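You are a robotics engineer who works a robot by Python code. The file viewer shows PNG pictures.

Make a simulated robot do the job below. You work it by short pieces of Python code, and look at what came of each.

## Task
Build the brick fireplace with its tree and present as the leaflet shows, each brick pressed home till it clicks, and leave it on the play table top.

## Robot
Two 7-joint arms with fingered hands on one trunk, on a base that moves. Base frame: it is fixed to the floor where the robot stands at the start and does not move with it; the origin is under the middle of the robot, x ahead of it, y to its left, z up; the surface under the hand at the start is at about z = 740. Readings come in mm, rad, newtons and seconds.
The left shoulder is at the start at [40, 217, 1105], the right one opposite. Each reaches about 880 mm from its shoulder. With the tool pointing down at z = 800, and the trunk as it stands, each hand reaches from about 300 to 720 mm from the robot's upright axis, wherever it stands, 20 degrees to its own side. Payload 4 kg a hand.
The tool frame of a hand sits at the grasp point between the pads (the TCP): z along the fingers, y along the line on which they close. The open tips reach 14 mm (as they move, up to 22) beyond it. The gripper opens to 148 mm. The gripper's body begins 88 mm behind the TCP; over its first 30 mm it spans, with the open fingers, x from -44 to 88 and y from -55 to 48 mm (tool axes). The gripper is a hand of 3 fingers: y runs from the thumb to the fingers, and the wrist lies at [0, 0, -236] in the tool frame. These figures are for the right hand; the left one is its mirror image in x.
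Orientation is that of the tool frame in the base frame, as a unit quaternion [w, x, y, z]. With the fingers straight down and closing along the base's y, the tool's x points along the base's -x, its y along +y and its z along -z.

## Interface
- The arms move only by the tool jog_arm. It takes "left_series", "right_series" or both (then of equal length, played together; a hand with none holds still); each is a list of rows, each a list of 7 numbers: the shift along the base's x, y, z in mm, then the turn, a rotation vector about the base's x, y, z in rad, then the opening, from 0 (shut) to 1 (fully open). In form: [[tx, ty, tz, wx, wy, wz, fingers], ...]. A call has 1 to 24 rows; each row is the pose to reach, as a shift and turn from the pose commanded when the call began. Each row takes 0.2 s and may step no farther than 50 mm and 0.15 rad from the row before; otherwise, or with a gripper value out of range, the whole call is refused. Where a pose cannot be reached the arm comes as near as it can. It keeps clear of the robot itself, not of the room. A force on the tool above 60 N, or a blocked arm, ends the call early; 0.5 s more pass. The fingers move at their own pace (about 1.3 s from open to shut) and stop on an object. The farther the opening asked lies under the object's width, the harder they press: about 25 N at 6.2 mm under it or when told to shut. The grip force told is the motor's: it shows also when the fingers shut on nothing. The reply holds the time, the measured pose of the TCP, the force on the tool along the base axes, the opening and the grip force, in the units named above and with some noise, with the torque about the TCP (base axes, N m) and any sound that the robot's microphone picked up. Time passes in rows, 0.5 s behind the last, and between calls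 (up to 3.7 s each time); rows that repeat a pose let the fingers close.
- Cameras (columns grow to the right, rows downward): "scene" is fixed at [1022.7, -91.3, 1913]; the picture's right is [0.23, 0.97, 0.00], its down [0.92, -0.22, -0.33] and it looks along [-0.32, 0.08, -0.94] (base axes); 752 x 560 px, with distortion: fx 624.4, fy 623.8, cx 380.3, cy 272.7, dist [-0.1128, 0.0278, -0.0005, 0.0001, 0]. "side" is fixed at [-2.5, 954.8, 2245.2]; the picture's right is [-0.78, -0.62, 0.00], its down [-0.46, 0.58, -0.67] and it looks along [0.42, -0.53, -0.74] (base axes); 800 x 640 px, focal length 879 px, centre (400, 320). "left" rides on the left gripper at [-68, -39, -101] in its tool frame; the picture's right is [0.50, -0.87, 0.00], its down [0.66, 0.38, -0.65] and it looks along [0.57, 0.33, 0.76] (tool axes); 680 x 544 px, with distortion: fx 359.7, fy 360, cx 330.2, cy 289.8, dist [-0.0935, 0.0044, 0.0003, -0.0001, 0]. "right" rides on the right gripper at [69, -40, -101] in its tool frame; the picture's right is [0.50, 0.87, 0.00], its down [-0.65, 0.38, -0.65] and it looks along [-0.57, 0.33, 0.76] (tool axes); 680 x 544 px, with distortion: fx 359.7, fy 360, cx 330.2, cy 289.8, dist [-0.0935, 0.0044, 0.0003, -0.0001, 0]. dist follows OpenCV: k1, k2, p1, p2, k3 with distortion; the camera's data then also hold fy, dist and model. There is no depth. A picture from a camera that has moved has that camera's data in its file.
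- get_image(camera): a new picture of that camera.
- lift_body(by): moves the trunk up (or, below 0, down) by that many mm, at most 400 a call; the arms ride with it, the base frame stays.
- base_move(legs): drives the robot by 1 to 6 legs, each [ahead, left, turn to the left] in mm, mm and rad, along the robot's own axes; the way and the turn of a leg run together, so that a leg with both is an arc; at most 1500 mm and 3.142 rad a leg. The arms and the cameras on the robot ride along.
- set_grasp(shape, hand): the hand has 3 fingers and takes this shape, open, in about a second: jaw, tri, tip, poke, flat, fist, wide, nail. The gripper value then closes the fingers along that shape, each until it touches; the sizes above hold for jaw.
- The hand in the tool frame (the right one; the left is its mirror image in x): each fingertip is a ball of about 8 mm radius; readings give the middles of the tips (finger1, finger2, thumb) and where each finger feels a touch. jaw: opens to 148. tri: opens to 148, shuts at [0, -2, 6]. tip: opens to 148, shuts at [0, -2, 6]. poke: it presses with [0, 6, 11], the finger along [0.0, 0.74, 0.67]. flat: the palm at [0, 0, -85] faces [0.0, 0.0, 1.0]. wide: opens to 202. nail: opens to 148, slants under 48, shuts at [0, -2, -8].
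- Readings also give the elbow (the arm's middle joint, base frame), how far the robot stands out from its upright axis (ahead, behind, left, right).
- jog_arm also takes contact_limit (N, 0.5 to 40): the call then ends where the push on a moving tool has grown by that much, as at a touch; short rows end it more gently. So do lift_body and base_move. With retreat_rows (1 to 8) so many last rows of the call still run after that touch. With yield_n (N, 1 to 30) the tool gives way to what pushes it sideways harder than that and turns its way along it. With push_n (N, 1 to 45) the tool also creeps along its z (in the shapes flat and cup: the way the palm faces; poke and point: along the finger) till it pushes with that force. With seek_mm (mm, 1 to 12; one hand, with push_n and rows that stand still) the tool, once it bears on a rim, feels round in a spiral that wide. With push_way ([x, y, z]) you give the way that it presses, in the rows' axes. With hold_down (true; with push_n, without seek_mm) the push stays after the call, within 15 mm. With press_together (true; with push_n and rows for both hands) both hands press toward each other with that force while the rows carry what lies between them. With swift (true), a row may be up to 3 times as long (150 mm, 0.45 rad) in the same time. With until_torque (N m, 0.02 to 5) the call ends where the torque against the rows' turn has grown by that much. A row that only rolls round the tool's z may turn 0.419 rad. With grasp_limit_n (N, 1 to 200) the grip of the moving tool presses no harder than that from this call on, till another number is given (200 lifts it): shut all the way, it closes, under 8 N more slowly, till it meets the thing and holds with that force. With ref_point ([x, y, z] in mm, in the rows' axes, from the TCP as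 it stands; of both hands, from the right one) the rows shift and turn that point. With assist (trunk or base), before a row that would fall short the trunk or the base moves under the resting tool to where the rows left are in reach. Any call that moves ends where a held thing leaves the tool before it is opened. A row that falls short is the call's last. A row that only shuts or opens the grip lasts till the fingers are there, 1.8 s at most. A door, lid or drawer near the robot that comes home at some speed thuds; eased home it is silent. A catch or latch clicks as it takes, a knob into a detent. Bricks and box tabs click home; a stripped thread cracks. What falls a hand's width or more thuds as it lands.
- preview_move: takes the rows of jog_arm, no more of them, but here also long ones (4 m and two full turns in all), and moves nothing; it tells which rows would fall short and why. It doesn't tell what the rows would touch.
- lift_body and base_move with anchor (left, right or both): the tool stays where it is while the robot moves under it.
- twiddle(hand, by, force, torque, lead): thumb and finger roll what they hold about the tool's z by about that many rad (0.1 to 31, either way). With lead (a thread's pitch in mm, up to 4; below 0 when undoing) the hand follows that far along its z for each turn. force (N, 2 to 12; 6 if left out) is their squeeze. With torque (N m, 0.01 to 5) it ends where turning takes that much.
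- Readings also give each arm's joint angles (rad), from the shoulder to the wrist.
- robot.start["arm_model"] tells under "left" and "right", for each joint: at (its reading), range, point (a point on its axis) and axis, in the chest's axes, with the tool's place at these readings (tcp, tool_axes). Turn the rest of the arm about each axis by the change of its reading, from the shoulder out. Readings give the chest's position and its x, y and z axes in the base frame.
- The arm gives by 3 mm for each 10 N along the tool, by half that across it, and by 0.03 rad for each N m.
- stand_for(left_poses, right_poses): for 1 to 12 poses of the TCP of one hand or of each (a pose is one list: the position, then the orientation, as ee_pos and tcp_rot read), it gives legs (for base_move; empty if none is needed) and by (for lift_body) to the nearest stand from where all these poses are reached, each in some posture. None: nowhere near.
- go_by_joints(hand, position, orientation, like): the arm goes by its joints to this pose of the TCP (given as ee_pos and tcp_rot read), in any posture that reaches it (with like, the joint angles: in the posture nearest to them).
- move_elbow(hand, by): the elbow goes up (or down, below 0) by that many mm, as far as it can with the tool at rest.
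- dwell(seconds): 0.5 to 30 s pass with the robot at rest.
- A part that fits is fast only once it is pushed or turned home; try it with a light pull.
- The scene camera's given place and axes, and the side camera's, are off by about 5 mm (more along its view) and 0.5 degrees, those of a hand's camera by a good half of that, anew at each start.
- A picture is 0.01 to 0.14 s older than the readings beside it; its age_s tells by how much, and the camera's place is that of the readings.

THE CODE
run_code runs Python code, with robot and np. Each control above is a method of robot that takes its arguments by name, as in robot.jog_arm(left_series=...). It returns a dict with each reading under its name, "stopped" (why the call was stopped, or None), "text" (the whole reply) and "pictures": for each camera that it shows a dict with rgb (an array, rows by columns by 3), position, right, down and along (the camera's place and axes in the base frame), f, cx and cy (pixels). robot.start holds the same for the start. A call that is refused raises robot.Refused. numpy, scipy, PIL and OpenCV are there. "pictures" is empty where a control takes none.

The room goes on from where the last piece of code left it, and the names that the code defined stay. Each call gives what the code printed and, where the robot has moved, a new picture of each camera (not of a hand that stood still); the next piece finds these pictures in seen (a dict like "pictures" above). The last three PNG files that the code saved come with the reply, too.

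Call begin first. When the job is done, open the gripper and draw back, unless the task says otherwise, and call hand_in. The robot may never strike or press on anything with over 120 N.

Request:
begin()

```text
The code runs in /workdir/runs/start0.
time_s: 0.0
left_ee_pos: [479.1, 160.5, 967.7]
left_tcp_rot: [0.001, 0.001, 1.0, 0.002]
left_contact_force: [0.3, -0.1, -0.5]
left_ft_torque: [0.03, -0.02, -0.01]
left_grip_width: 148.0
left_grip_force: 0.0
left_shape: jaw
left_fingertips: [[-70.7, 40.8, 5.2], [71.2, 40.9, 6.1], [0.5, -82.0, 5.9]]
left_joint angles: [1.815, 0.646, -1.566, 1.881, -2.035, 2.028, -1.004]
left_elbow: [342.6, 410.2, 1179.3]
right_ee_pos: [442.6, -302.7, 1024.1]
right_tcp_rot: [-0.001, 0.001, 1.0, -0.002]
right_contact_force: [0.5, -0.5, -0.1]
right_ft_torque: [-0.03, -0.04, 0.02]
right_grip_width: 148.1
right_grip_force: 0.2
right_shape: jaw
right_fingertips: [[71.4, 41.0, 6.1], [-71.6, 41.0, 5.8], [0.2, -81.5, 5.8]]
right_joint angles: [1.873, 0.995, -1.431, 1.934, -2.178, 2.377, 1.672]
right_elbow: [251.0, -503.5, 1178.9]
trunk travel left (down, up): [-275.0, 231.0]
robot x, y, heading: [-1.2, -1.4, -0.001]
stands out: [574.0, 275.0, 474.0, 578.0]
chest position: [20.3, -1.6, 1106.0]
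chest axes: [[0.9998, 0.0, -0.0186], [0.0, 1.0, 0.0006], [0.0186, -0.0006, 0.9998]]
at 0 s; pictures: scene, right, left, side
```

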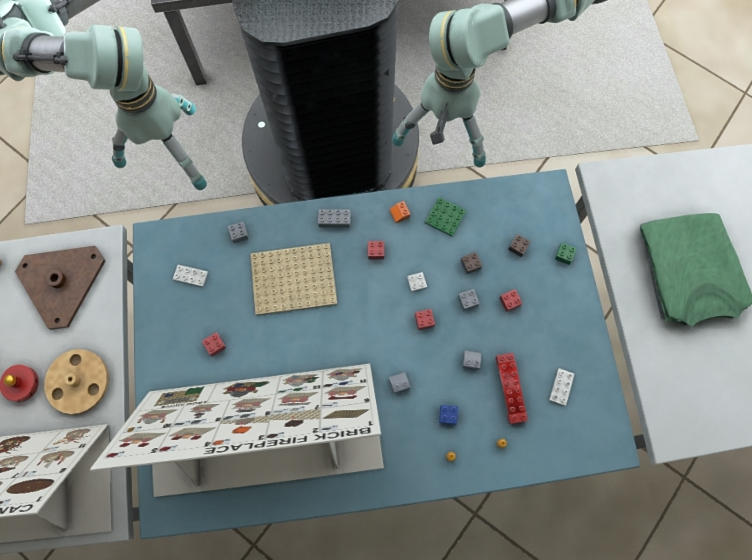

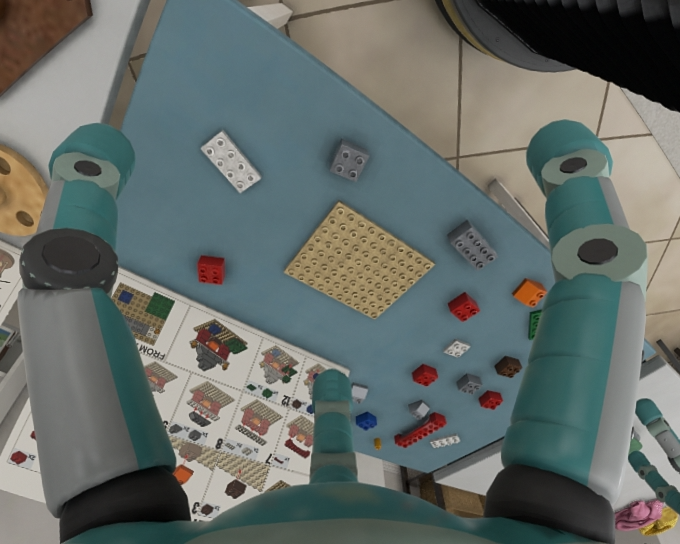

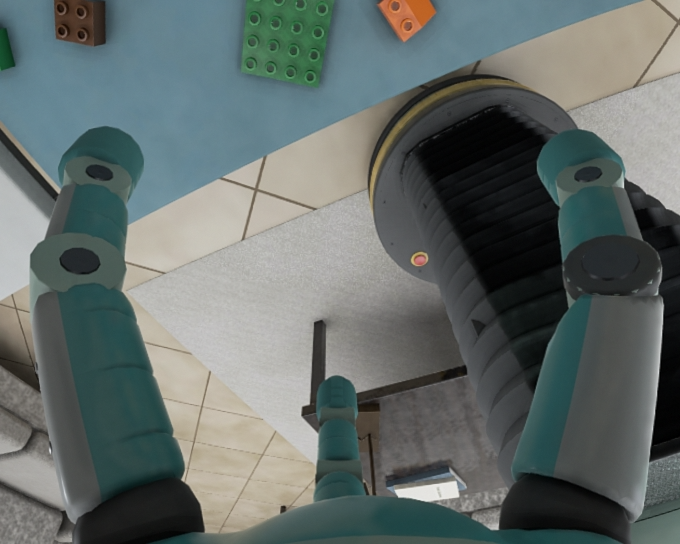

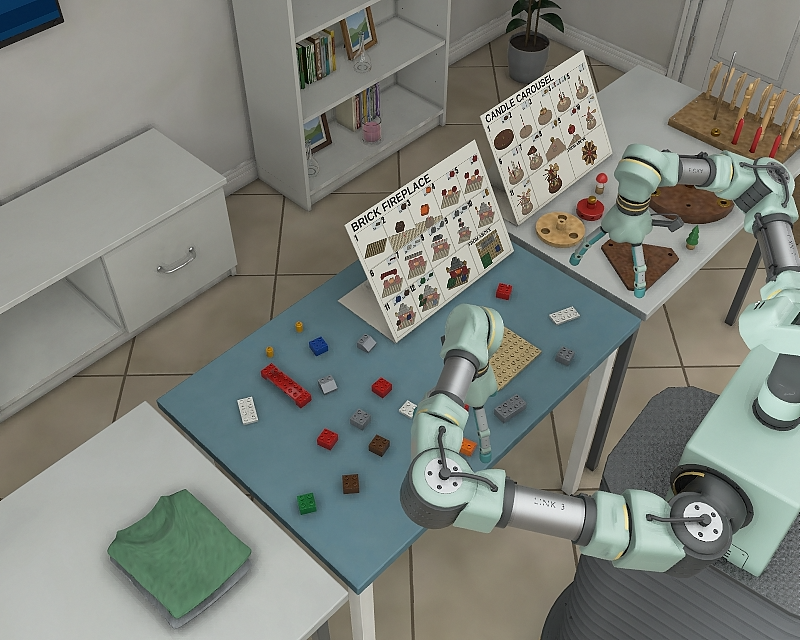

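```python
import numpy as np, cv2, json
from PIL import Image
print(robot.start.keys())
for k,v in robot.start['pictures'].items():
    print(k,{a:(b if a!='rgb' else b.shape) for a,b in v.items()})
print(robot.start['arm_model'])
def crop(img,box,s,name):
    im=Image.fromarray(img).crop(box); im=im.resize((int(im.width*s),int(im.height*s)),Image.LANCZOS); im.save(name)
P=robot.start['pictures']
crop(P['side']['rgb'],(330,130,530,350),5,'a.png')
crop(P['scene']['rgb'],(160,180,600,480),3,'b.png')
```

```text
dict_keys(['stopped', 'text', 'time_s', 'left_ee_pos', 'left_tcp_rot', 'left_contact_force', 'left_ft_torque', 'left_grip_width', 'left_grip_force', 'left_shape', 'left_fingertips', 'left_joint angles', 'left_elbow', 'right_ee_pos', 'right_tcp_rot', 'right_contact_force', 'right_ft_torque', 'right_grip_width', 'right_grip_force', 'right_shape', 'right_fingertips', 'right_joint angles', 'right_elbow', 'trunk travel left (down, up)', 'robot x, y, heading', 'stands out', 'chest position', 'chest axes', 'pictures', 'arm_model'])
scene {'position': array([1022.7,  -91.3, 1913. ]), 'right': array([0.2302, 0.9731, 0.    ]), 'down': array([ 0.9186, -0.2173, -0.3302]), 'along': array([-0.3213,  0.076 , -0.9439]), 'f': 624.4, 'cx': 380.3, 'cy': 272.7, 'fy': 623.8, 'dist': array([-1.128e-01,  2.780e-02, -5.000e-04,  1.000e-04,  0.000e+00]), 'model': 'radial', 'age_s': 0.017, 'rgb': (560, 752, 3)}
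right {'position': array([ 373.7, -341.2, 1126.3]), 'right': array([-0.4993,  0.8665, -0.0034]), 'down': array([0.6556, 0.3803, 0.6524]), 'along': array([ 0.5666,  0.3235, -0.7578]), 'f': 359.7, 'cx': 330.2, 'cy': 289.8, 'fy': 360.0, 'dist': array([-0.0935,  0.0044,  0.0003, -0.0001,  0.    ]), 'model': 'radial', 'age_s': 0.027, 'rgb': (544, 680, 3)}
left {'position': array([ 547.4,  119.4, 1069.6]), 'right': array([-0.4992, -0.8665, -0.0032]), 'down': array([-0.6563,  0.3756,  0.6543]), 'along': array([-0.5658,  0.3287, -0.7562]), 'f': 359.7, 'cx': 330.2, 'cy': 289.8, 'fy': 360.0, 'dist': array([-0.0935,  0.0044,  0.0003, -0.0001,  0.    ]), 'model': 'radial', 'age_s': 0.024, 'rgb': (544, 680, 3)}
side {'position': array([  -2.5,  954.8, 2245.2]), 'right': array([-0.7825, -0.6227,  0.    ]), 'down': array([-0.4599,  0.5778, -0.6743]), 'along': array([ 0.4199, -0.5276, -0.7385]), 'f': 879.2, 'cx': 400.0, 'cy': 320.0, 'age_s': 0.035, 'rgb': (640, 800, 3)}
{'left': {'at': [1.81497, 0.64595, -1.56521, 1.88077, -2.03453, 2.02755, -1.00322], 'range': [[-1.15192, 2.96706], [-0.40143, 2.56563], [-2.56563, 2.56563], [0.03491, 2.51327], [-2.86234, 2.86234], [-2.86234, 2.86234], [-3.00197, 3.00197]], 'point': [[19.4, 147.1, -0.7], [19.4, 217.2, -0.8], [103.9, 283.2, 21.9], [318.5, 413.1, 79.8], [374.1, 339.1, 95.3], [433.9, 160.8, 112.5], [436.1, 160.9, 57.6]], 'axis': [[0.0, -1.0, 0.0006], [-0.2599, 0.0006, 0.9656], [-0.7711, -0.602, -0.2071], [0.2631, -0.005, -0.9648], [-0.3169, 0.9441, -0.0913], [0.4454, 0.7295, 0.5191], [-0.0389, -0.0017, 0.9992]], 'slides': [False, False, False, False, False, False, False], 'tcp': [443.1, 161.2, -123.0], 'tool_axes': [[-0.9992, -0.0004, -0.0389], [-0.0005, 1.0, 0.0016], [0.0389, 0.0017, -0.9992]]}, 'right': {'at': [1.87239, 0.99397, -1.43047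, 1.93417, -2.17835, 2.37714, 1.67115], 'range': [[-1.15192, 2.96706], [-0.40143, 2.56563], [-2.56563, 2.56563], [0.03491, 2.51327], [-2.86234, 2.86234], [-2.86234, 2.86234], [-3.00197, 3.00197]], 'point': [[19.4, -145.7, -0.6], [19.4, -215.9, -0.5], [76.2, -307.7, 18.4], [230.8, -505.7, 74.2], [298.8, -452.2, 110.5], [395.3, -300.5, 168.5], [397.4, -300.7, 113.5]], 'axis': [[0.0, -1.0, 0.0006], [0.3148, -0.0006, -0.9491], [0.5176, -0.8381, 0.1722], [-0.423, -0.0757, 0.903], [0.5112, 0.8029, 0.3068], [-0.0672, 0.8594, -0.5068], [0.0373, -0.0044, -0.9993]], 'slides': [False, False, False, False, False, False, False], 'tcp': [404.1, -301.5, -67.0], 'tool_axes': [[-0.9993, 0.0009, -0.0373], [0.001, 1.0, -0.0044], [0.0373, -0.0044, -0.9993]]}}
at 0 s; pictures: a.png, b.png
```

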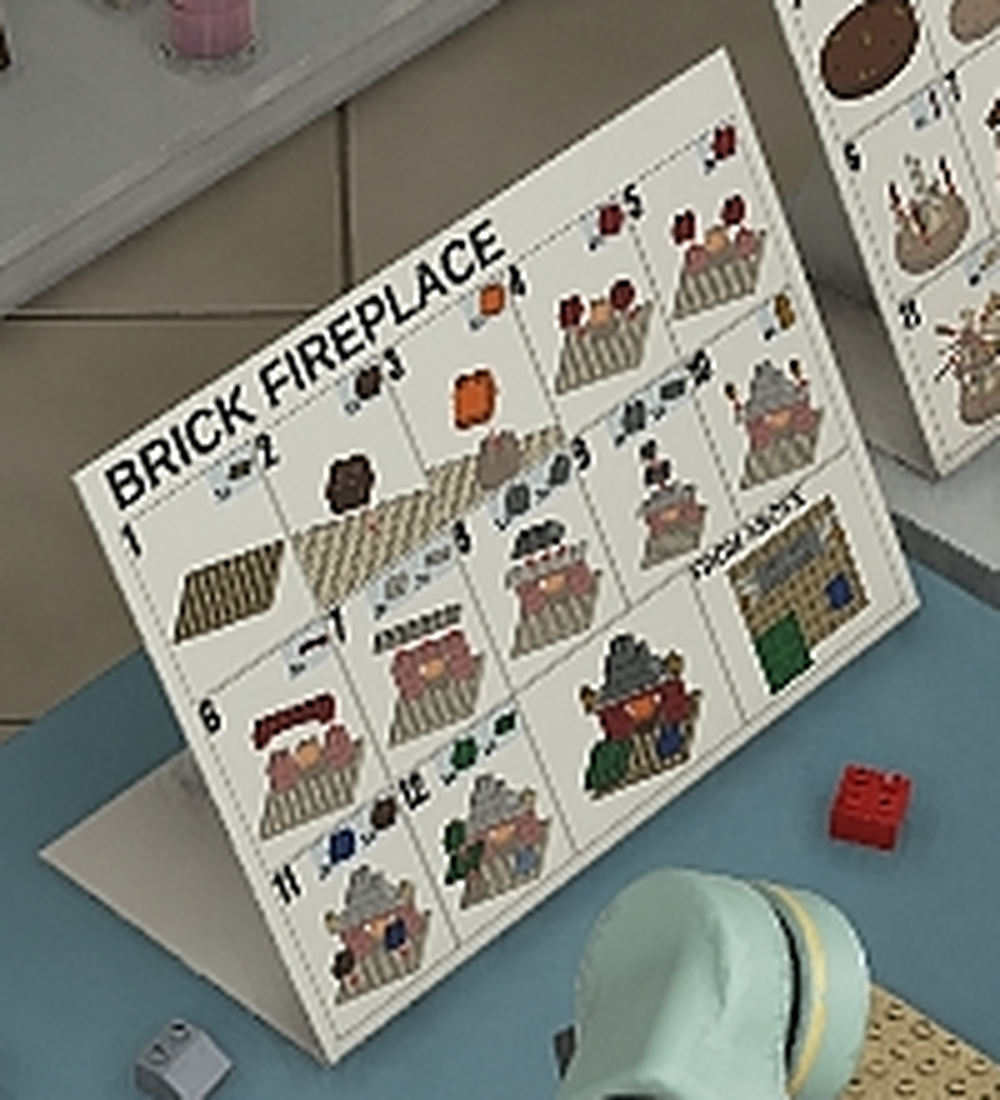

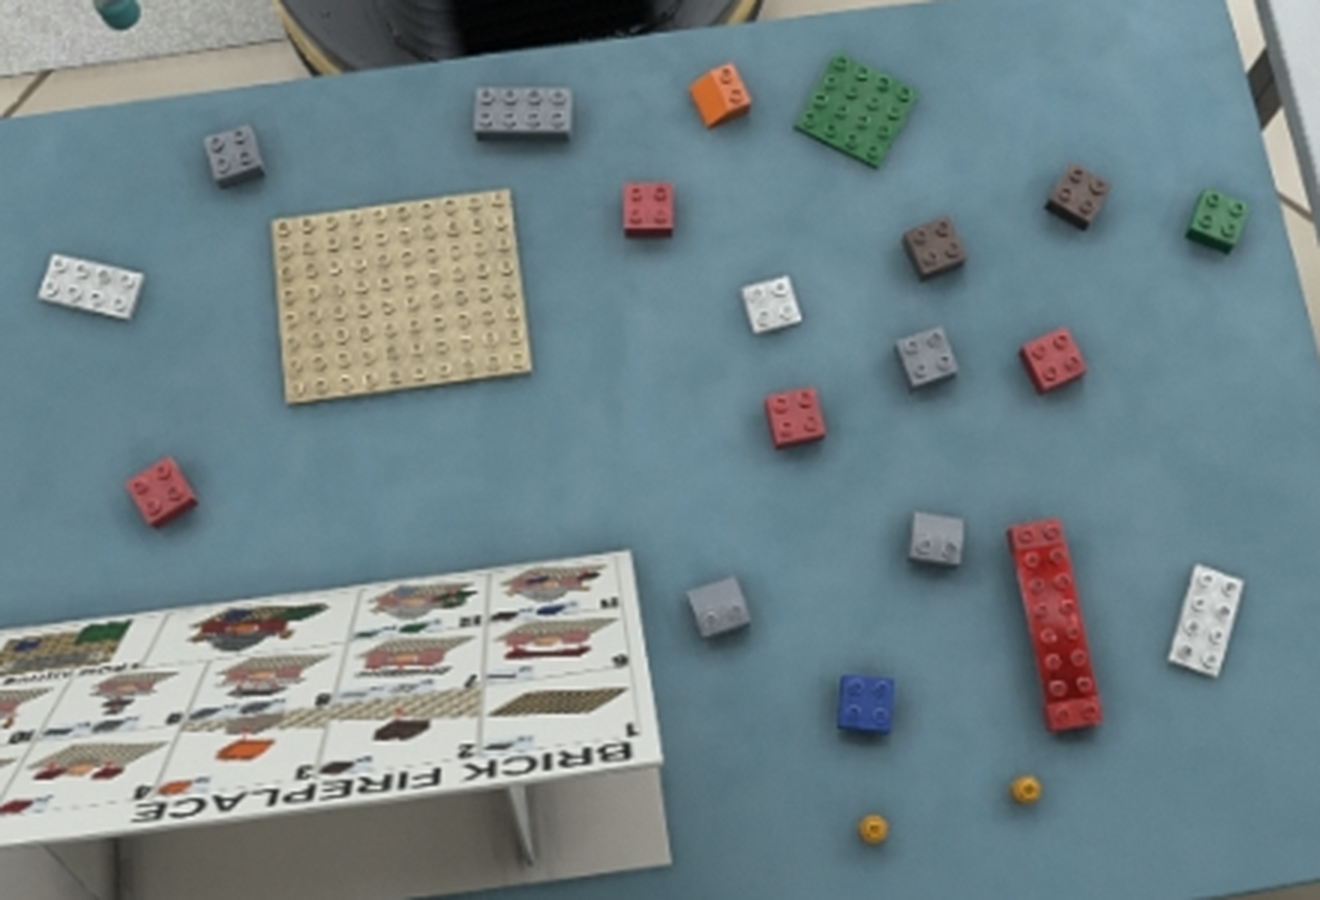

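```python
from scipy.spatial.transform import Rotation as Rot
np.set_printoptions(precision=2,suppress=True,linewidth=160)
def camK(c):
    return np.array([[c['f'],0,c['cx']],[0,c.get('fy',c['f']),c['cy']],[0,0,1.]]), np.array(c.get('dist',np.zeros(5)),float)
def camR(c):
    M=np.array([c['right'],c['down'],c['along']],float).T
    u,s,vt=np.linalg.svd(M); return u@vt
def ray(c,uv):
    K,d=camK(c); uv=np.array(uv,float).reshape(-1,1,2)
    n=cv2.undistortPointsIter(uv,K,d,None,None,(3,50,1e-9)).reshape(-1,2)
    v=np.c_[n,np.ones(len(n))]@camR(c).T
    return v/np.linalg.norm(v,axis=1,keepdims=True)
def onz(c,uv,z):
    v=ray(c,uv); p=np.array(c['position'],float)
    r=p+v*((z-p[2])/v[:,2:3]); return r[0] if np.ndim(uv)==1 else r
def proj(c,X):
    X=np.array(X,float); one=X.ndim==1; X=X.reshape(-1,3)
    K,d=camK(c); q=(X-c['position'])@camR(c)
    x=q[:,0]/q[:,2]; y=q[:,1]/q[:,2]; r2=x*x+y*y
    f=1+d[0]*r2+d[1]*r2*r2+d[4]*r2**3
    xd=x*f+2*d[2]*x*y+d[3]*(r2+2*x*x); yd=y*f+d[2]*(r2+2*y*y)+2*d[3]*x*y
    o=np.c_[K[0,0]*xd+K[0,2],K[1,1]*yd+K[1,2]]
    return o[0] if one else o
def tri(obs):
    A=np.zeros((3,3));b=np.zeros(3)
    for c,uv in obs:
        v=ray(c,uv)[0]; M=np.eye(3)-np.outer(v,v); A+=M; b+=M@c['position']
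    X=np.linalg.solve(A,b); return X,[np.round(proj(c,X)-uv,1) for c,uv in obs]
S=P['scene'];D=P['side']
def sb(u,v): return (160+u/3,180+v/3)
for n,uv in dict(p1=sb(272,220),p2=sb(510,189),p3=sb(532,371),p4=sb(287,404)).items(): print(n,onz(S,uv,745))
items=dict(gA=sb(233,150),g24=sb(523,108),orange=sb(722,93),gplate=sb(857,110),redA=sb(648,203),brA=sb(1078,190),green=sb(1218,214),brB=sb(934,243),w22=sb(772,304),gB=sb(926,352),redB=sb(1052,357),redC=sb(794,412),redD=sb(160,488),w24A=sb(91,286),slA=sb(936,536),slB=sb(718,605),arch=sb(1054,622),w24B=sb(1206,619),blue=sb(866,700),c1=sb(1026,789),c2=sb(873,828))
for n,uv in items.items(): print(n,onz(S,uv,760))
print('leaflet')
print(tri([(S,(370,364)),(D,(396,343))]))
print(tri([(S,(381,435)),(D,(345,225))]))
print(tri([(S,(91,469)),(D,(475,140))]))
print(tri([(S,(150,391)),(D,(513,251))]))
for uv in [(134,224),(566,170),(639,466),(140,537)]: print(onz(S,uv,740))
print(tri([(S,(566,170)),(D,(358,588))]),tri([(S,(639,466)),(D,(157,402))]))
```

```text
p1 [ 524.8  -241.76  745.  ]
p2 [539.93 -81.37 745.  ]
p3 [668.13 -93.51 745.  ]
p4 [ 653.58 -253.2   745.  ]
gA [ 475.11 -257.47  760.  ]
g24 [490.41 -60.97 760.  ]
orange [510.56  72.31 760.  ]
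gplate [543.65 157.97 760.  ]
redA [576.99   5.37 760.  ]
brA [633.65 286.56 760.  ]
green [671.67 373.41 760.  ]
brB [647.76 182.04 760.  ]
w22 [664.17  67.63 760.  ]
gB [718.75 156.24 760.  ]
redB [740.98 234.9  760.  ]
redC [737.74  63.22 760.  ]
redD [ 694.42 -339.65  760.  ]
w24A [ 549.31 -364.68  760.  ]
slA [836.12 129.48 760.  ]
slB [846.38 -13.41 760.  ]
arch [905.45 186.01 760.  ]
w24B [926.59 279.17 760.  ]
blue [923.93  60.31 760.  ]
c1 [998.47 140.4  760.  ]
c2 [998.51  44.64 760.  ]
leaflet
(array([804.74, -54.4 , 754.86]), [array([2.7, 1.6]), array([ 2.6, -0.5])])
(array([ 955.82,  -70.43, 1011.03]), [array([2.8, 1.7]), array([ 2.2, -0.2])])
(array([ 912.63, -482.33, 1015.  ]), [array([2.7, 1.4]), array([ 1.7, -0.8])])
(array([ 764.11, -465.42,  761.39]), [array([3.1, 1.7]), array([ 2.4, -1.1])])
[ 400.52 -471.83  740.  ]
[488.12 443.65 740.  ]
[1101.64  380.63  740.  ]
[1012.97 -531.25  740.  ]
(array([496.23, 442.13, 750.53]), [array([2., 1.]), array([ 2.6, -0.3])]) (array([1106.14,  385.18,  739.9 ]), [array([3. , 1.8]), array([2.9, 0.4])])
at 0 s; pictures: none, as the robot has not moved
```

```python
ST={'r':robot.start}
GR={'left':1.0,'right':1.0}
def upd(r):
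    ST['r']=r; return r
def q2R(q): return Rot.from_quat([q[1],q[2],q[3],q[0]]).as_matrix()
def R2q(R):
    q=Rot.from_matrix(R).as_quat(); return [float(q[3]),float(q[0]),float(q[1]),float(q[2])]
def pose(h,r=None):
    r=r or ST['r']; return np.array(r[h+'_ee_pos'],float),q2R(r[h+'_tcp_rot'])
def Rz(a): return Rot.from_euler('z',a,degrees=True).as_matrix()
def Ry(a): return Rot.from_euler('y',a,degrees=True).as_matrix()
def Rx(a): return Rot.from_euler('x',a,degrees=True).as_matrix()
R0=np.diag([-1.,1,-1])
def down(yaw): return Rz(yaw)@R0
def mkrows(dp,rv,g,step=40,astep=0.13,hold=0):
    n=max(1,int(np.ceil(max(np.linalg.norm(dp)/step,np.linalg.norm(rv)/astep))))
    rows=[[*map(float,dp*(i/n)),*map(float,rv*(i/n)),float(g)] for i in range(1,n+1)]
    return rows+[rows[-1]]*hold
def jog(h,rows,**k):
    r=upd(robot.jog_arm(**{h+'_series':rows},**k)); GR[h]=rows[-1][6]
    if r['stopped']: print('STOP:',r['stopped'])
    return r
def goto(h,p,R=None,g=None,step=40,astep=0.13,hold=0,**k):
    g=GR[h] if g is None else g
    for it in range(4):
        p0,Rc=pose(h); dp=np.array(p,float)-p0
        rv=np.zeros(3) if R is None else Rot.from_matrix(R@Rc.T).as_rotvec()
        rows=mkrows(dp,rv,g,step,astep,hold)
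        r=jog(h,rows[:24],**k)
        if len(rows)<=24 or r['stopped']: break
    return r
def prev(h,p,R):
    p0,Rc=pose(h); rows=mkrows(np.array(p,float)-p0,Rot.from_matrix(R@Rc.T).as_rotvec(),GR[h],step=60,astep=0.2)
    r=robot.preview_move(**{h+'_series':rows}); return r['text']
def show(h):
    r=ST['r']; p,R=pose(h)
    print(h,'pos',p,'yaw %.2f'%np.degrees(np.arctan2(-R[0,1],R[1,1])),'z',np.round(R[:,2],3).tolist(),'F',r[h+'_contact_force'],'T',r[h+'_ft_torque'],'w',r[h+'_grip_width'],'gf',r[h+'_grip_force'],'J',r[h+'_joint angles'])
def img(cam):
    r=robot.get_image(camera=cam); return r['pictures'][cam]
# camera mount in tool frame
CM={}
for h in ['left','right']:
    p,R=pose(h); c=P[h]; CM[h]=(R.T@(c['position']-p),R.T@camR(c)); print(CM[h])
L_bl=np.array([804.7,-54.4,757]);L_tl=np.array([955.8,-70.4,1011]);L_tr=np.array([912.6,-482.3,1013]);L_br=np.array([764.1,-465.4,759])
Lu=((L_tr-L_tl)+(L_br-L_bl))/2; Lv=((L_bl-L_tl)+(L_br-L_tr))/2; Lc=(L_bl+L_tl+L_tr+L_br)/4
Ln=np.cross(Lv,Lu);Ln/=np.linalg.norm(Ln); print(Lu,Lv,Ln)
def campose(h,cpos,along,rightv):
    a=np.array(along,float);a/=np.linalg.norm(a); r=np.array(rightv,float); r-=a*(r@a); r/=np.linalg.norm(r); d=np.cross(a,r)
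    Rc=np.c_[r,d,a]; R=Rc@CM[h][1].T; return np.array(cpos)-R@CM[h][0],R
p,R=campose('right',Lc+Ln*270+np.array([0,0,30]),-Ln+np.array([0,0,-0.05]),-Lu)
print(p,R); print(prev('right',p,R))
```

```text
(array([ -68.59,  -40.56, -101.93]), array([[ 0.5 ,  0.66,  0.57],
       [-0.87,  0.38,  0.32],
       [-0.  , -0.65,  0.76]]))
(array([  69.03,  -39.05, -101.91]), array([[ 0.5 , -0.65, -0.57],
       [ 0.87,  0.38,  0.33],
       [ 0.  , -0.66,  0.76]]))
[ -41.9  -411.45    2.  ] [-149.8    16.45 -254.  ] [-0.86  0.09  0.51]
[ 732.01 -255.53  976.63] [[-0.78  0.57  0.27]
 [ 0.58  0.81 -0.03]
 [-0.24  0.13 -0.96]]
every row is in reach
right fingertips at the last pose, as now bent (base frame): [[700.0, -181.0, 958.0], [810.0, -263.0, 993.0], [685.0, -322.0, 959.0]]
at 0 s; pictures: scene, side
```

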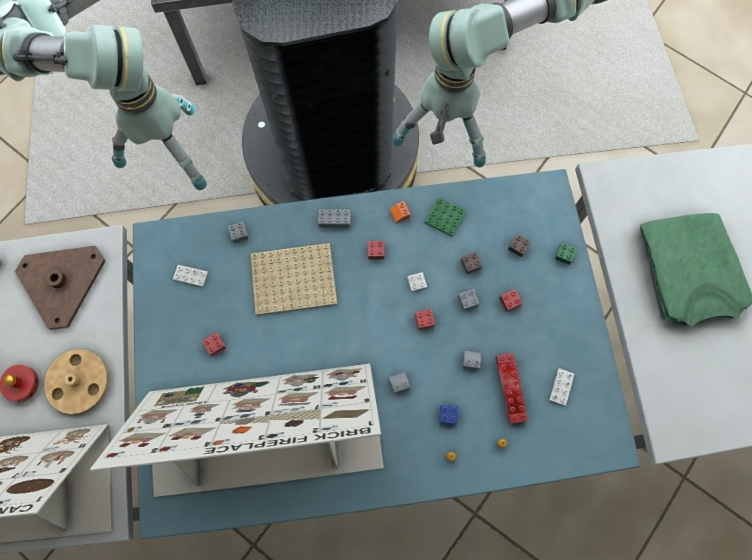

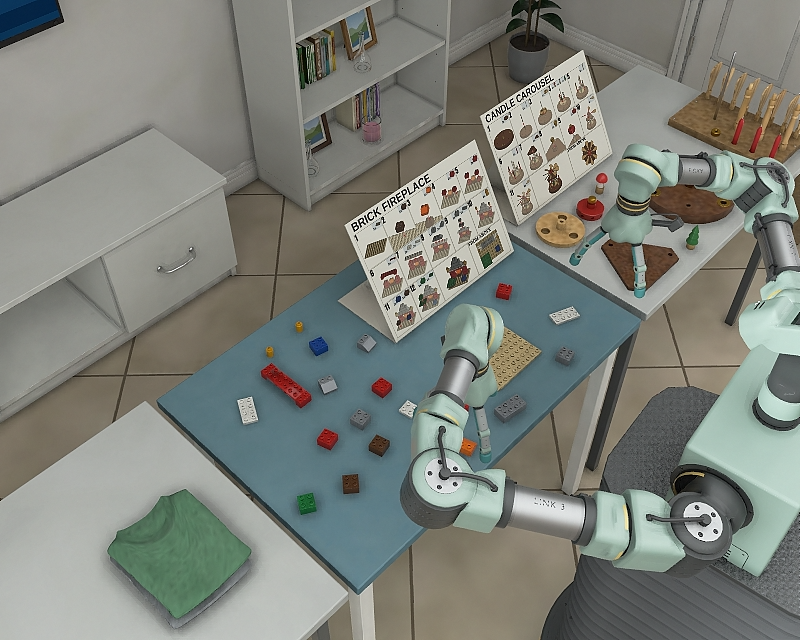

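```python
r=goto('right',p,R); show('right'); print(r['text'])
def rect(c,O,U,V,W,H,s):
    # resample picture on plane O+U*a+V*b (U,V unit), a in W, b in H, s px/mm
    a=np.arange(W[0],W[1],1/s); b=np.arange(H[0],H[1],1/s)
    A,B=np.meshgrid(a,b); X=O+A[...,None]*U+B[...,None]*V
    uv=proj(c,X.reshape(-1,3)).reshape(A.shape+(2,)).astype(np.float32)
    return cv2.remap(c['rgb'],uv[...,0],uv[...,1],cv2.INTER_CUBIC)
LU=Lu/np.linalg.norm(Lu); LV=Lv-LU*(Lv@LU); LV/=np.linalg.norm(LV)
c=img('right')
Image.fromarray(rect(c,L_tl,LU,LV,(-10,425),(-10,310),3)).save('a.png')
```

```text
right pos [ 730.7 -256.3  976.1] yaw -34.83 z [0.271, -0.037, -0.962] F [-0.1, 0.9, -0.1] T [0.02, 0.0, -0.03] w 148.1 gf 0.1 J [1.674, 0.401, -1.354, 0.833, -2.443, 1.909, 1.988]
time_s: 3.0
left_ee_pos: [479.7, 162.1, 966.8]
left_tcp_rot: [0.001, 0.001, 1.0, 0.002]
left_contact_force: [0.5, -0.1, 0.3]
left_ft_torque: [0.01, -0.01, 0.01]
left_grip_width: 148.0
left_grip_force: 0.1
left_shape: jaw
left_fingertips: [[-70.7, 40.8, 5.2], [71.2, 40.9, 6.1], [0.5, -82.0, 5.9]]
left_joint angles: [1.815, 0.649, -1.566, 1.887, -2.035, 2.028, -1.0]
left_elbow: [340.7, 413.7, 1180.5]
right_ee_pos: [730.7, -256.3, 976.1]
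right_tcp_rot: [0.136, 0.304, 0.943, 0.024]
right_contact_force: [-0.1, 0.9, -0.1]
right_ft_torque: [0.02, 0.0, -0.03]
right_grip_width: 148.1
right_grip_force: 0.1
right_shape: jaw
right_fingertips: [[71.4, 41.0, 6.1], [-71.6, 41.0, 5.8], [0.2, -81.5, 5.8]]
right_joint angles: [1.674, 0.401, -1.354, 0.833, -2.443, 1.909, 1.988]
right_elbow: [386.4, -331.7, 1147.2]
right joints allow a turn about the tool's z of: [1.222, -4.887]
trunk travel left (down, up): [-275.0, 231.0]
robot x, y, heading: [-1.2, -1.4, -0.001]
stands out: [821.0, 275.0, 475.0, 404.0]
chest position: [22.2, -0.1, 1106.2]
chest axes: [[0.9998, 0.0, -0.0195], [0.0, 1.0, 0.0001], [0.0195, -0.0001, 0.9998]]
at 3 s; pictures: scene, right, side, a.png
```

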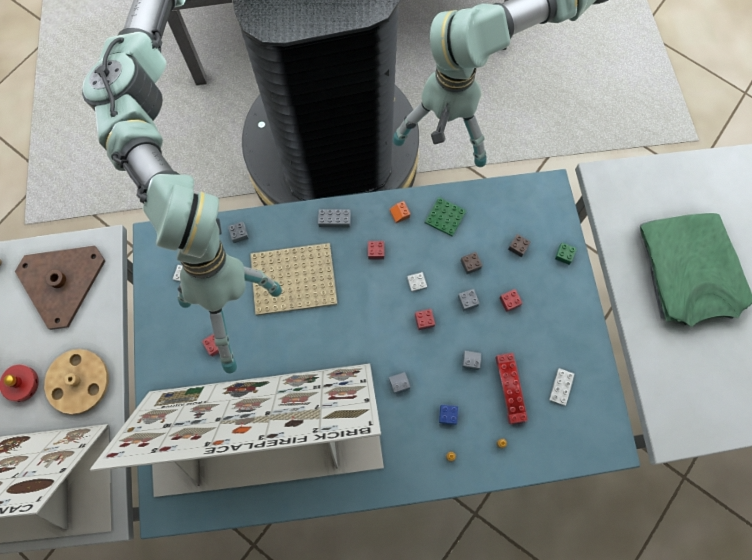

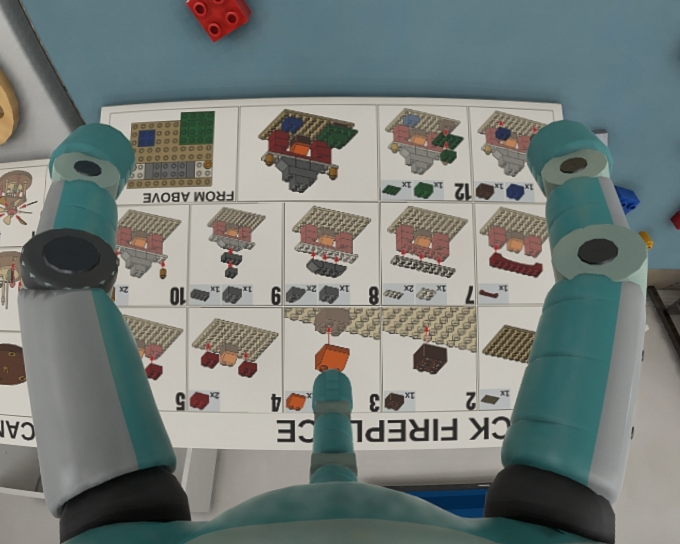

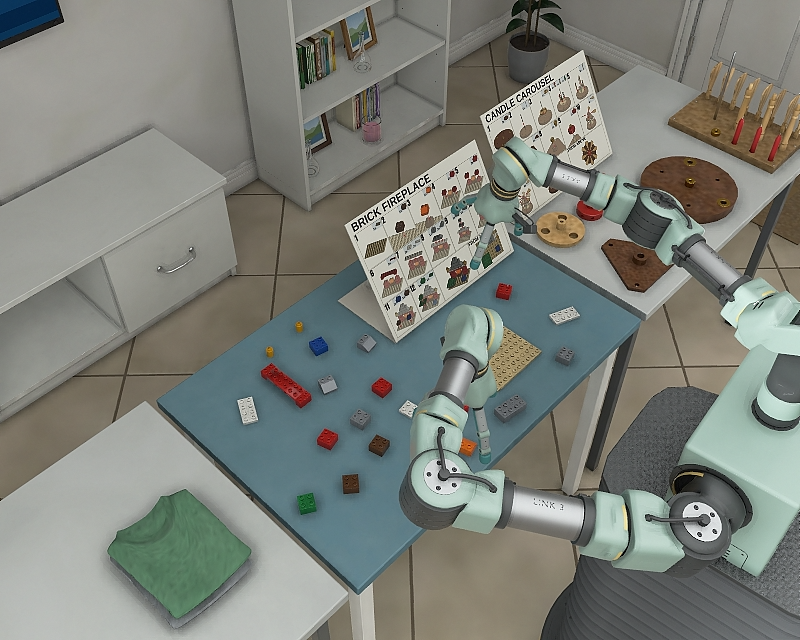

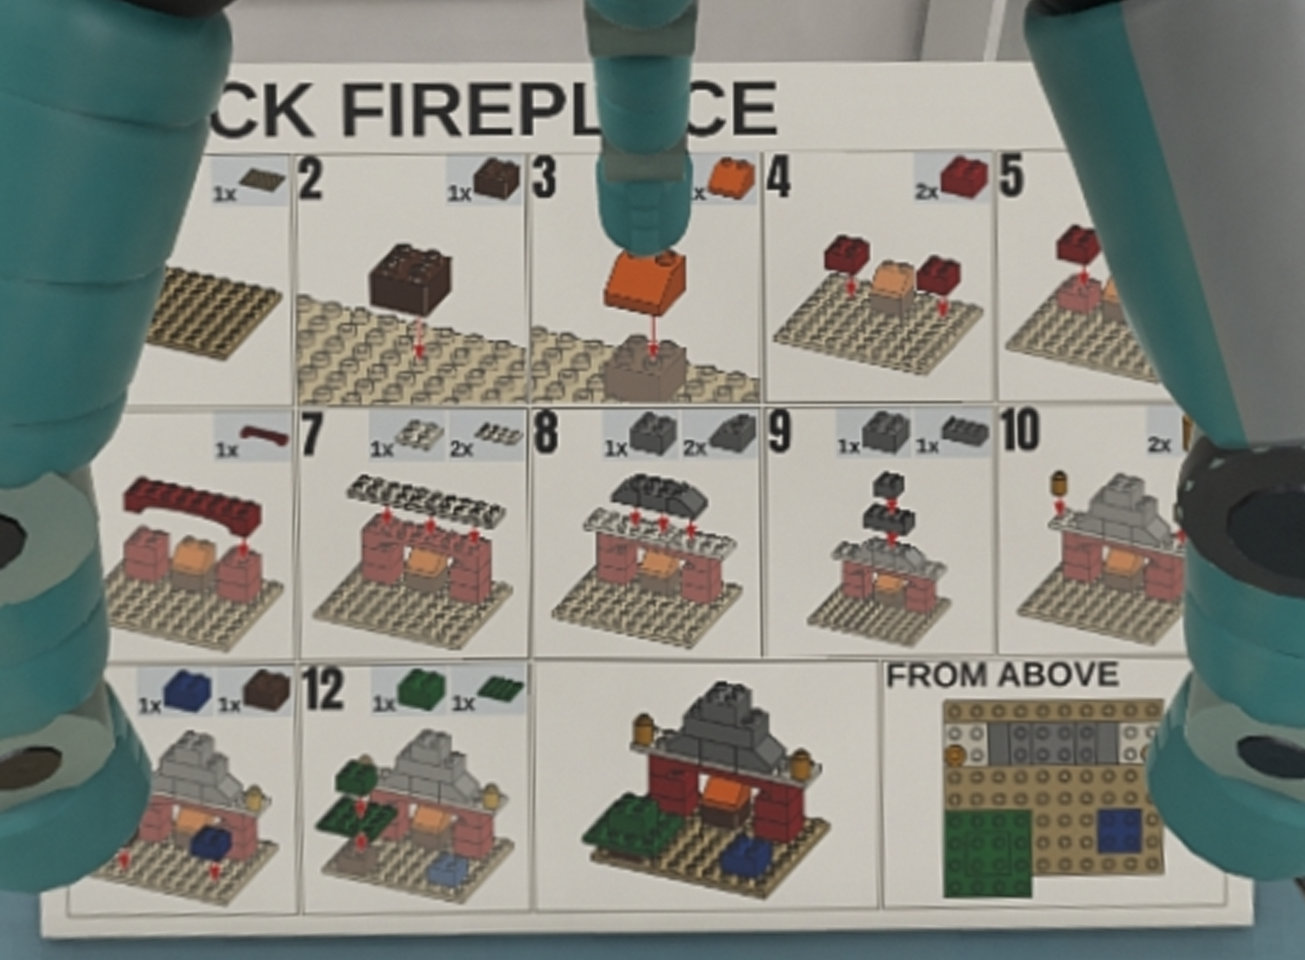

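```python
TIPS=np.array([[71,41,6],[-71,41,6],[0,-82,6.]])
def leafview(a,b,dist,tilt):
    T=L_tl+LU*a+LV*b
    al=-Ln*np.cos(np.radians(tilt))-LV*np.sin(np.radians(tilt))
    p,R=campose('right',T+Ln*dist,al,-LU)
    tips=p+TIPS@R.T
    return p,R,((tips-L_tl)@Ln),((tips-L_tl)@LV),tips[:,2]
for tilt in [10,20,28]:
  for b in [250,150,70]:
    p,R,cl,vv,zz=leafview(350,b,190,tilt); print(tilt,b,p,R[:,2],cl,vv,zz,prev('right',p,R)[:100].replace('\n',' '))
```

```text
10 250 [ 748.32 -402.6   842.68] [ 0.47 -0.05 -0.88] [77.76 14.52 77.74] [272.51 167.14 272.73] [817.67 876.37 818.16] every row is in reach right fingertips at the last pose, as now bent (base frame): [[722.0, -327.0, 
10 150 [ 799.12 -407.36  928.68] [ 0.47 -0.05 -0.88] [77.76 14.52 77.74] [172.51  67.14 172.73] [903.67 962.37 904.16] right hand would fall short: row 2, 3 (row 2: the arm is stretched; short by 20.0 mm and 0.017 rad; 
10 70 [ 839.77 -411.16  997.48] [ 0.47 -0.05 -0.88] [77.76 14.52 77.74] [ 92.51 -12.86  92.73] [ 972.47 1031.17  972.96] right hand would fall short: row 1, 2, 3, 4 (row 1: the arm is stretched; short by 8.0 mm and 0.017 
20 250 [ 755.52 -403.23  863.99] [ 0.62 -0.07 -0.78] [75.56 31.58 75.5 ] [252.68 137.92 252.89] [833.6  910.19 834.07] every row is in reach right fingertips at the last pose, as now bent (base frame): [[734.0, -329.0, 
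20 150 [ 806.32 -407.99  949.99] [ 0.62 -0.07 -0.78] [75.56 31.58 75.5 ] [152.68  37.92 152.89] [919.6  996.19 920.08] every row is in reach right fingertips at the last pose, as now bent (base frame): [[785.0, -333.0, 
20 70 [ 846.97 -411.79 1018.79] [ 0.62 -0.07 -0.78] [75.56 31.58 75.5 ] [ 72.68 -42.08  72.89] [ 988.4  1065.    988.88] right hand would fall short: row 2, 3, 4 (row 2: the arm is stretched; short by 29.0 mm and 0.052 ra
28 250 [ 758.56 -403.45  881.75] [ 0.72 -0.08 -0.69] [76.3  48.72 76.21] [236.73 116.97 236.93] [847.7  936.96 848.17] every row is in reach right fingertips at the last pose, as now bent (base frame): [[741.0, -329.0, 
28 150 [ 809.36 -408.21  967.75] [ 0.72 -0.08 -0.69] [76.3  48.72 76.21] [136.73  16.97 136.93] [ 933.7  1022.96  934.17] every row is in reach right fingertips at the last pose, as now bent (base frame): [[792.0, -334.0, 
28 70 [ 850.01 -412.01 1036.55] [ 0.72 -0.08 -0.69] [76.3  48.72 76.21] [ 56.73 -63.03  56.93] [1002.5  1091.76 1002.97] right hand would fall short: row 3, 4 (row 3: the arm is stretched; short by 33.0 mm and 0.087 rad;
at 3 s; pictures: scene, side
```

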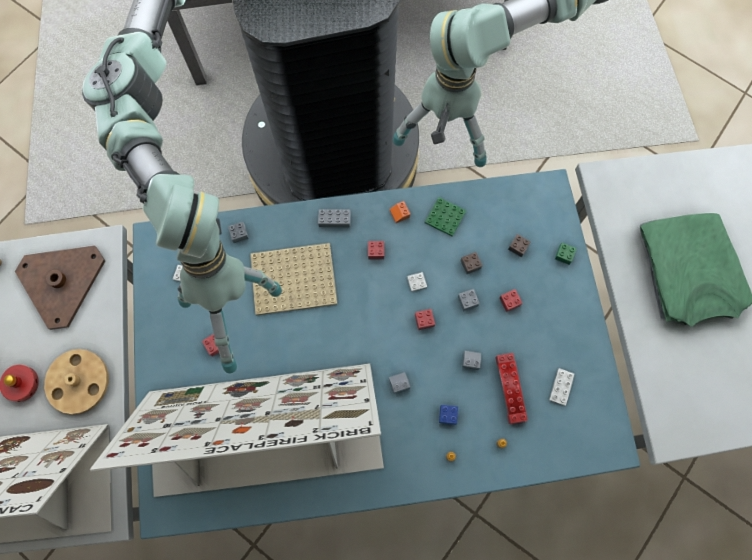

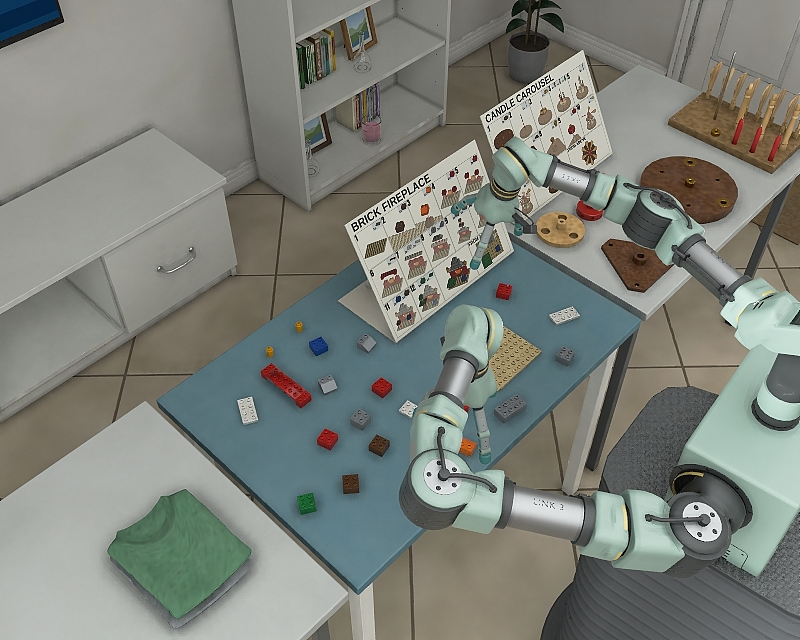

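```python
def avgimg(cam,n=3):
    cs=[img(cam) for i in range(n)]
    c=dict(cs[0]); c['rgb']=np.mean([x['rgb'].astype(float) for x in cs],0).round().astype(np.uint8)
    for k in ['position','right','down','along']: c[k]=np.mean([x[k] for x in cs],0)
    c['allpos']=np.array([x['position'] for x in cs])
    return c
LVW={}
for key,(a,b) in dict(a=(310,275),b=(310,190)).items():
    p,R,cl,vv,zz=leafview(a,b,178,27); print(cl,zz)
    goto('right',p,R); show('right'); LVW[key]=avgimg('right'); print(LVW[key]['allpos'])
Image.fromarray(rect(LVW['a'],L_tl,LU,LV,(160,405),(200,305),6)).save('a.png')
Image.fromarray(rect(LVW['b'],L_tl,LU,LV,(220,405),(35,215),6)).save('b.png')
```

```text
[64.09 34.42 64.  ] [818.06 905.83 818.53]
right pos [ 757.8 -363.7  848. ] yaw -27.74 z [0.71, -0.07, -0.701] F [-0.4, 0.7, -0.7] T [0.03, 0.01, 0.0] w 148.1 gf 0.1 J [1.175, 0.744, -1.103, 1.288, -2.698, 1.161, 2.461]
[[ 630.4 -350.8  863.5]
 [ 630.4 -350.8  863.5]
 [ 630.4 -350.8  863.5]]
[64.09 34.42 64.  ] [891.16 978.94 891.63]
right pos [ 804.  -365.5  926.1] yaw -27.66 z [0.709, -0.069, -0.702] F [0.6, -0.1, -0.2] T [0.02, -0.04, -0.01] w 148.1 gf 0.1 J [1.368, 0.63, -1.105, 1.031, -2.588, 1.222, 2.25]
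[[ 675.3 -352.7  940.2]
 [ 675.3 -352.7  940.2]
 [ 675.3 -352.7  940.2]]
at 6 s; pictures: scene, right, side, a.png, b.png
```

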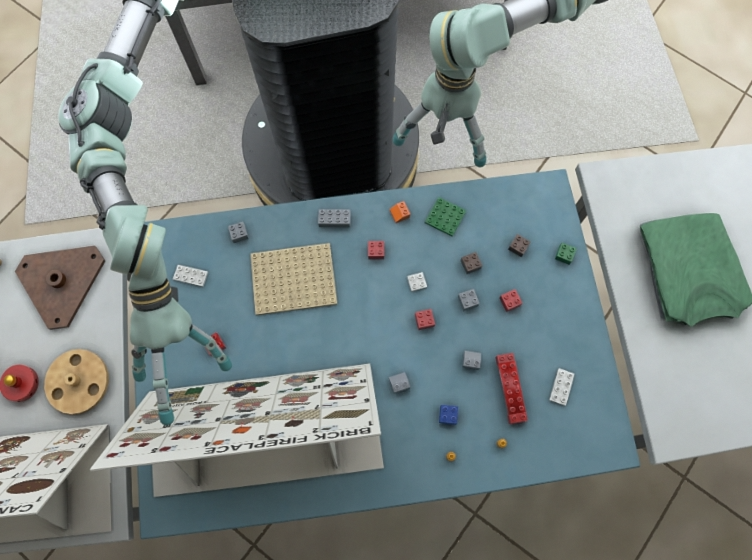

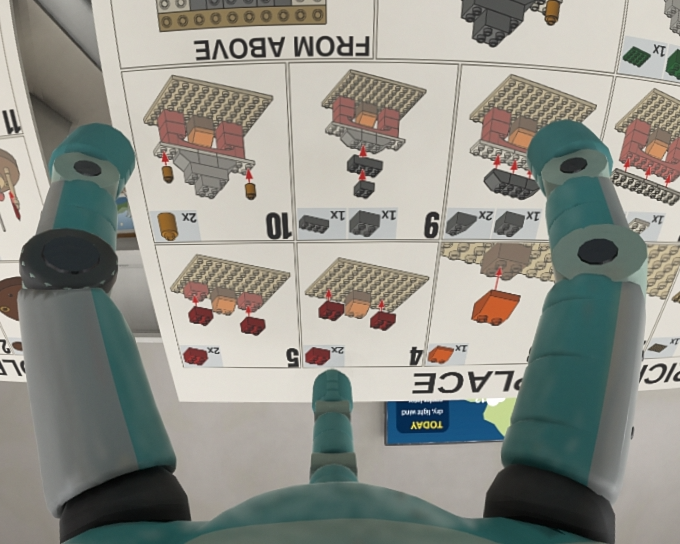

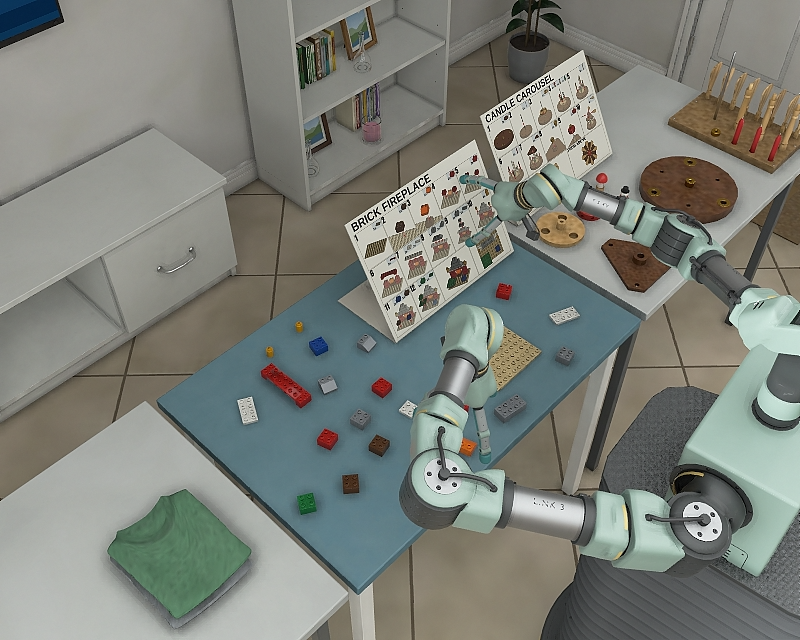

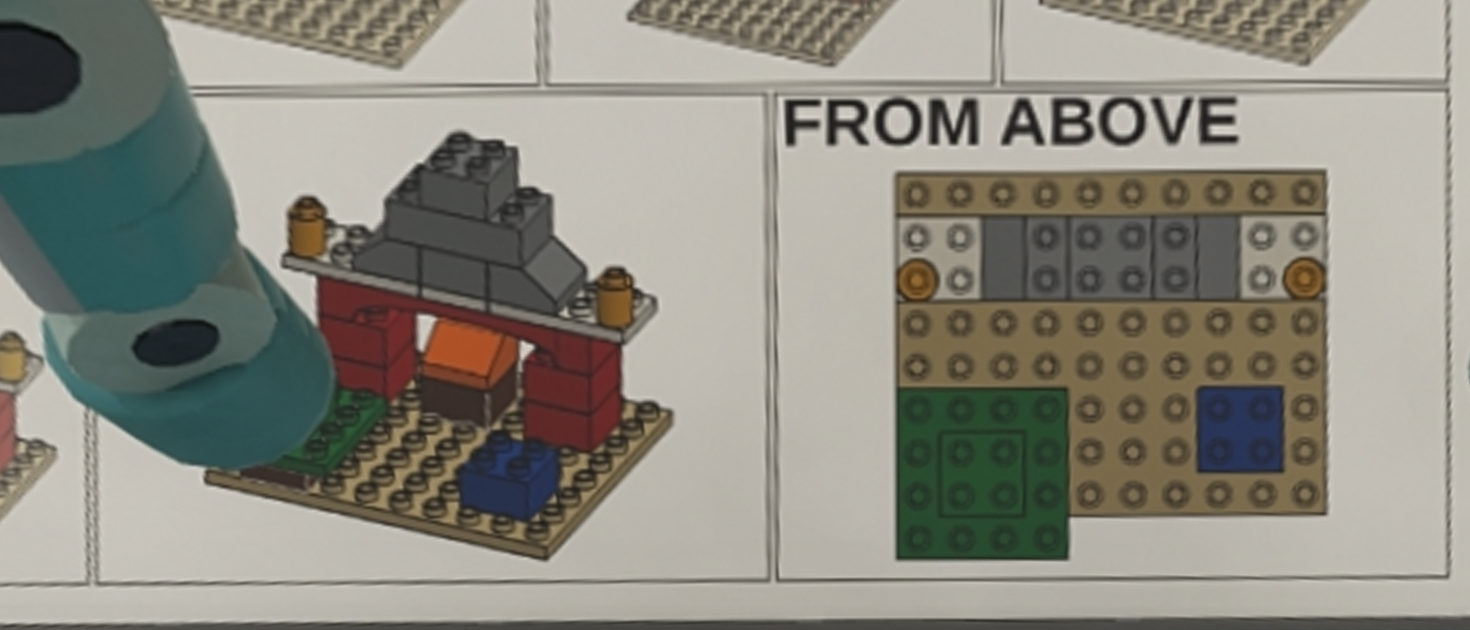

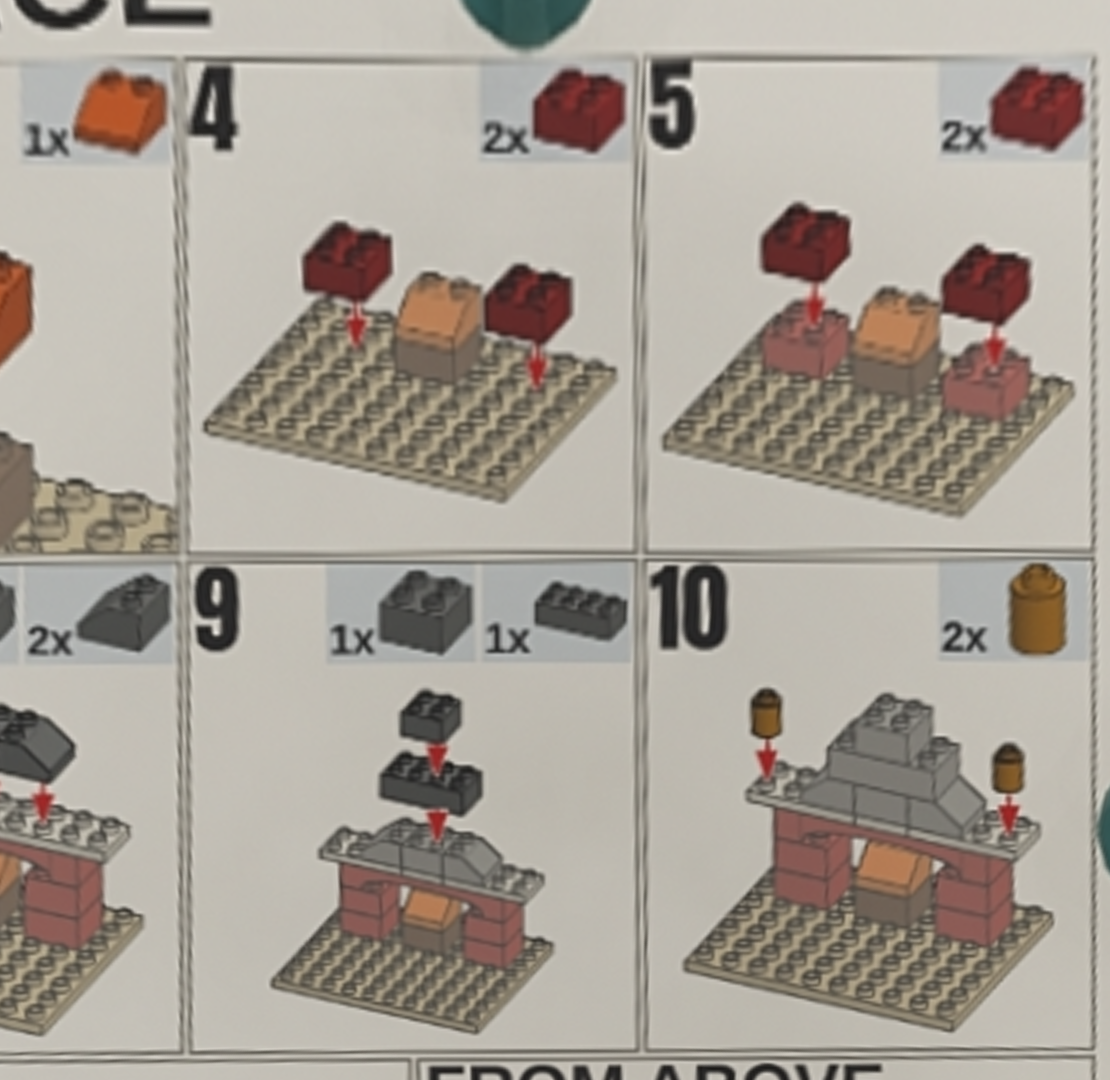

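```python
for key,(a,b) in dict(c=(200,190),d=(95,190),e=(95,275),f=(200,275)).items():
    p,R,cl,vv,zz=leafview(a,b,178,27)
    goto('right',p,R); show('right'); LVW[key]=avgimg('right')
Image.fromarray(rect(LVW['c'],L_tl,LU,LV,(85,280),(35,215),6)).save('a.png')
Image.fromarray(rect(LVW['d'],L_tl,LU,LV,(5,190),(35,215),6)).save('b.png')
Image.fromarray(np.hstack([rect(LVW['e'],L_tl,LU,LV,(5,168),(125,305),6),rect(LVW['f'],L_tl,LU,LV,(165,290),(125,305),6)])).save('c.png')
```

```text
right pos [ 814.  -259.6  928.1] yaw -28.00 z [0.707, -0.082, -0.703] F [0.7, 0.5, 0.1] T [0.01, 0.04, -0.01] w 148.1 gf 0.0 J [1.45, 0.48, -1.292, 1.059, -2.658, 1.272, 2.491]
right pos [ 824.6 -151.6  923.3] yaw -27.86 z [0.706, -0.072, -0.705] F [-0.3, -0.9, -0.2] T [-0.02, -0.02, -0.03] w 148.1 gf 0.0 J [1.503, 0.258, -1.403, 0.932, -2.672, 1.281, 2.632]
right pos [ 781.3 -150.   848.4] yaw -27.92 z [0.71, -0.075, -0.7] F [0.4, -0.2, -0.3] T [-0.05, 0.04, -0.03] w 148.1 gf 0.0 J [1.379, 0.361, -1.473, 1.199, -2.829, 1.292, 2.864]
right pos [ 774.5 -254.5  852.4] yaw -27.82 z [0.709, -0.073, -0.702] F [-0.2, -1.3, 0.2] T [-0.01, -0.01, -0.03] w 148.1 gf 0.0 J [1.342, 0.583, -1.403, 1.293, -2.752, 1.206, 2.754]
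at 11 s; pictures: scene, right, side, a.png, b.png, c.png
```

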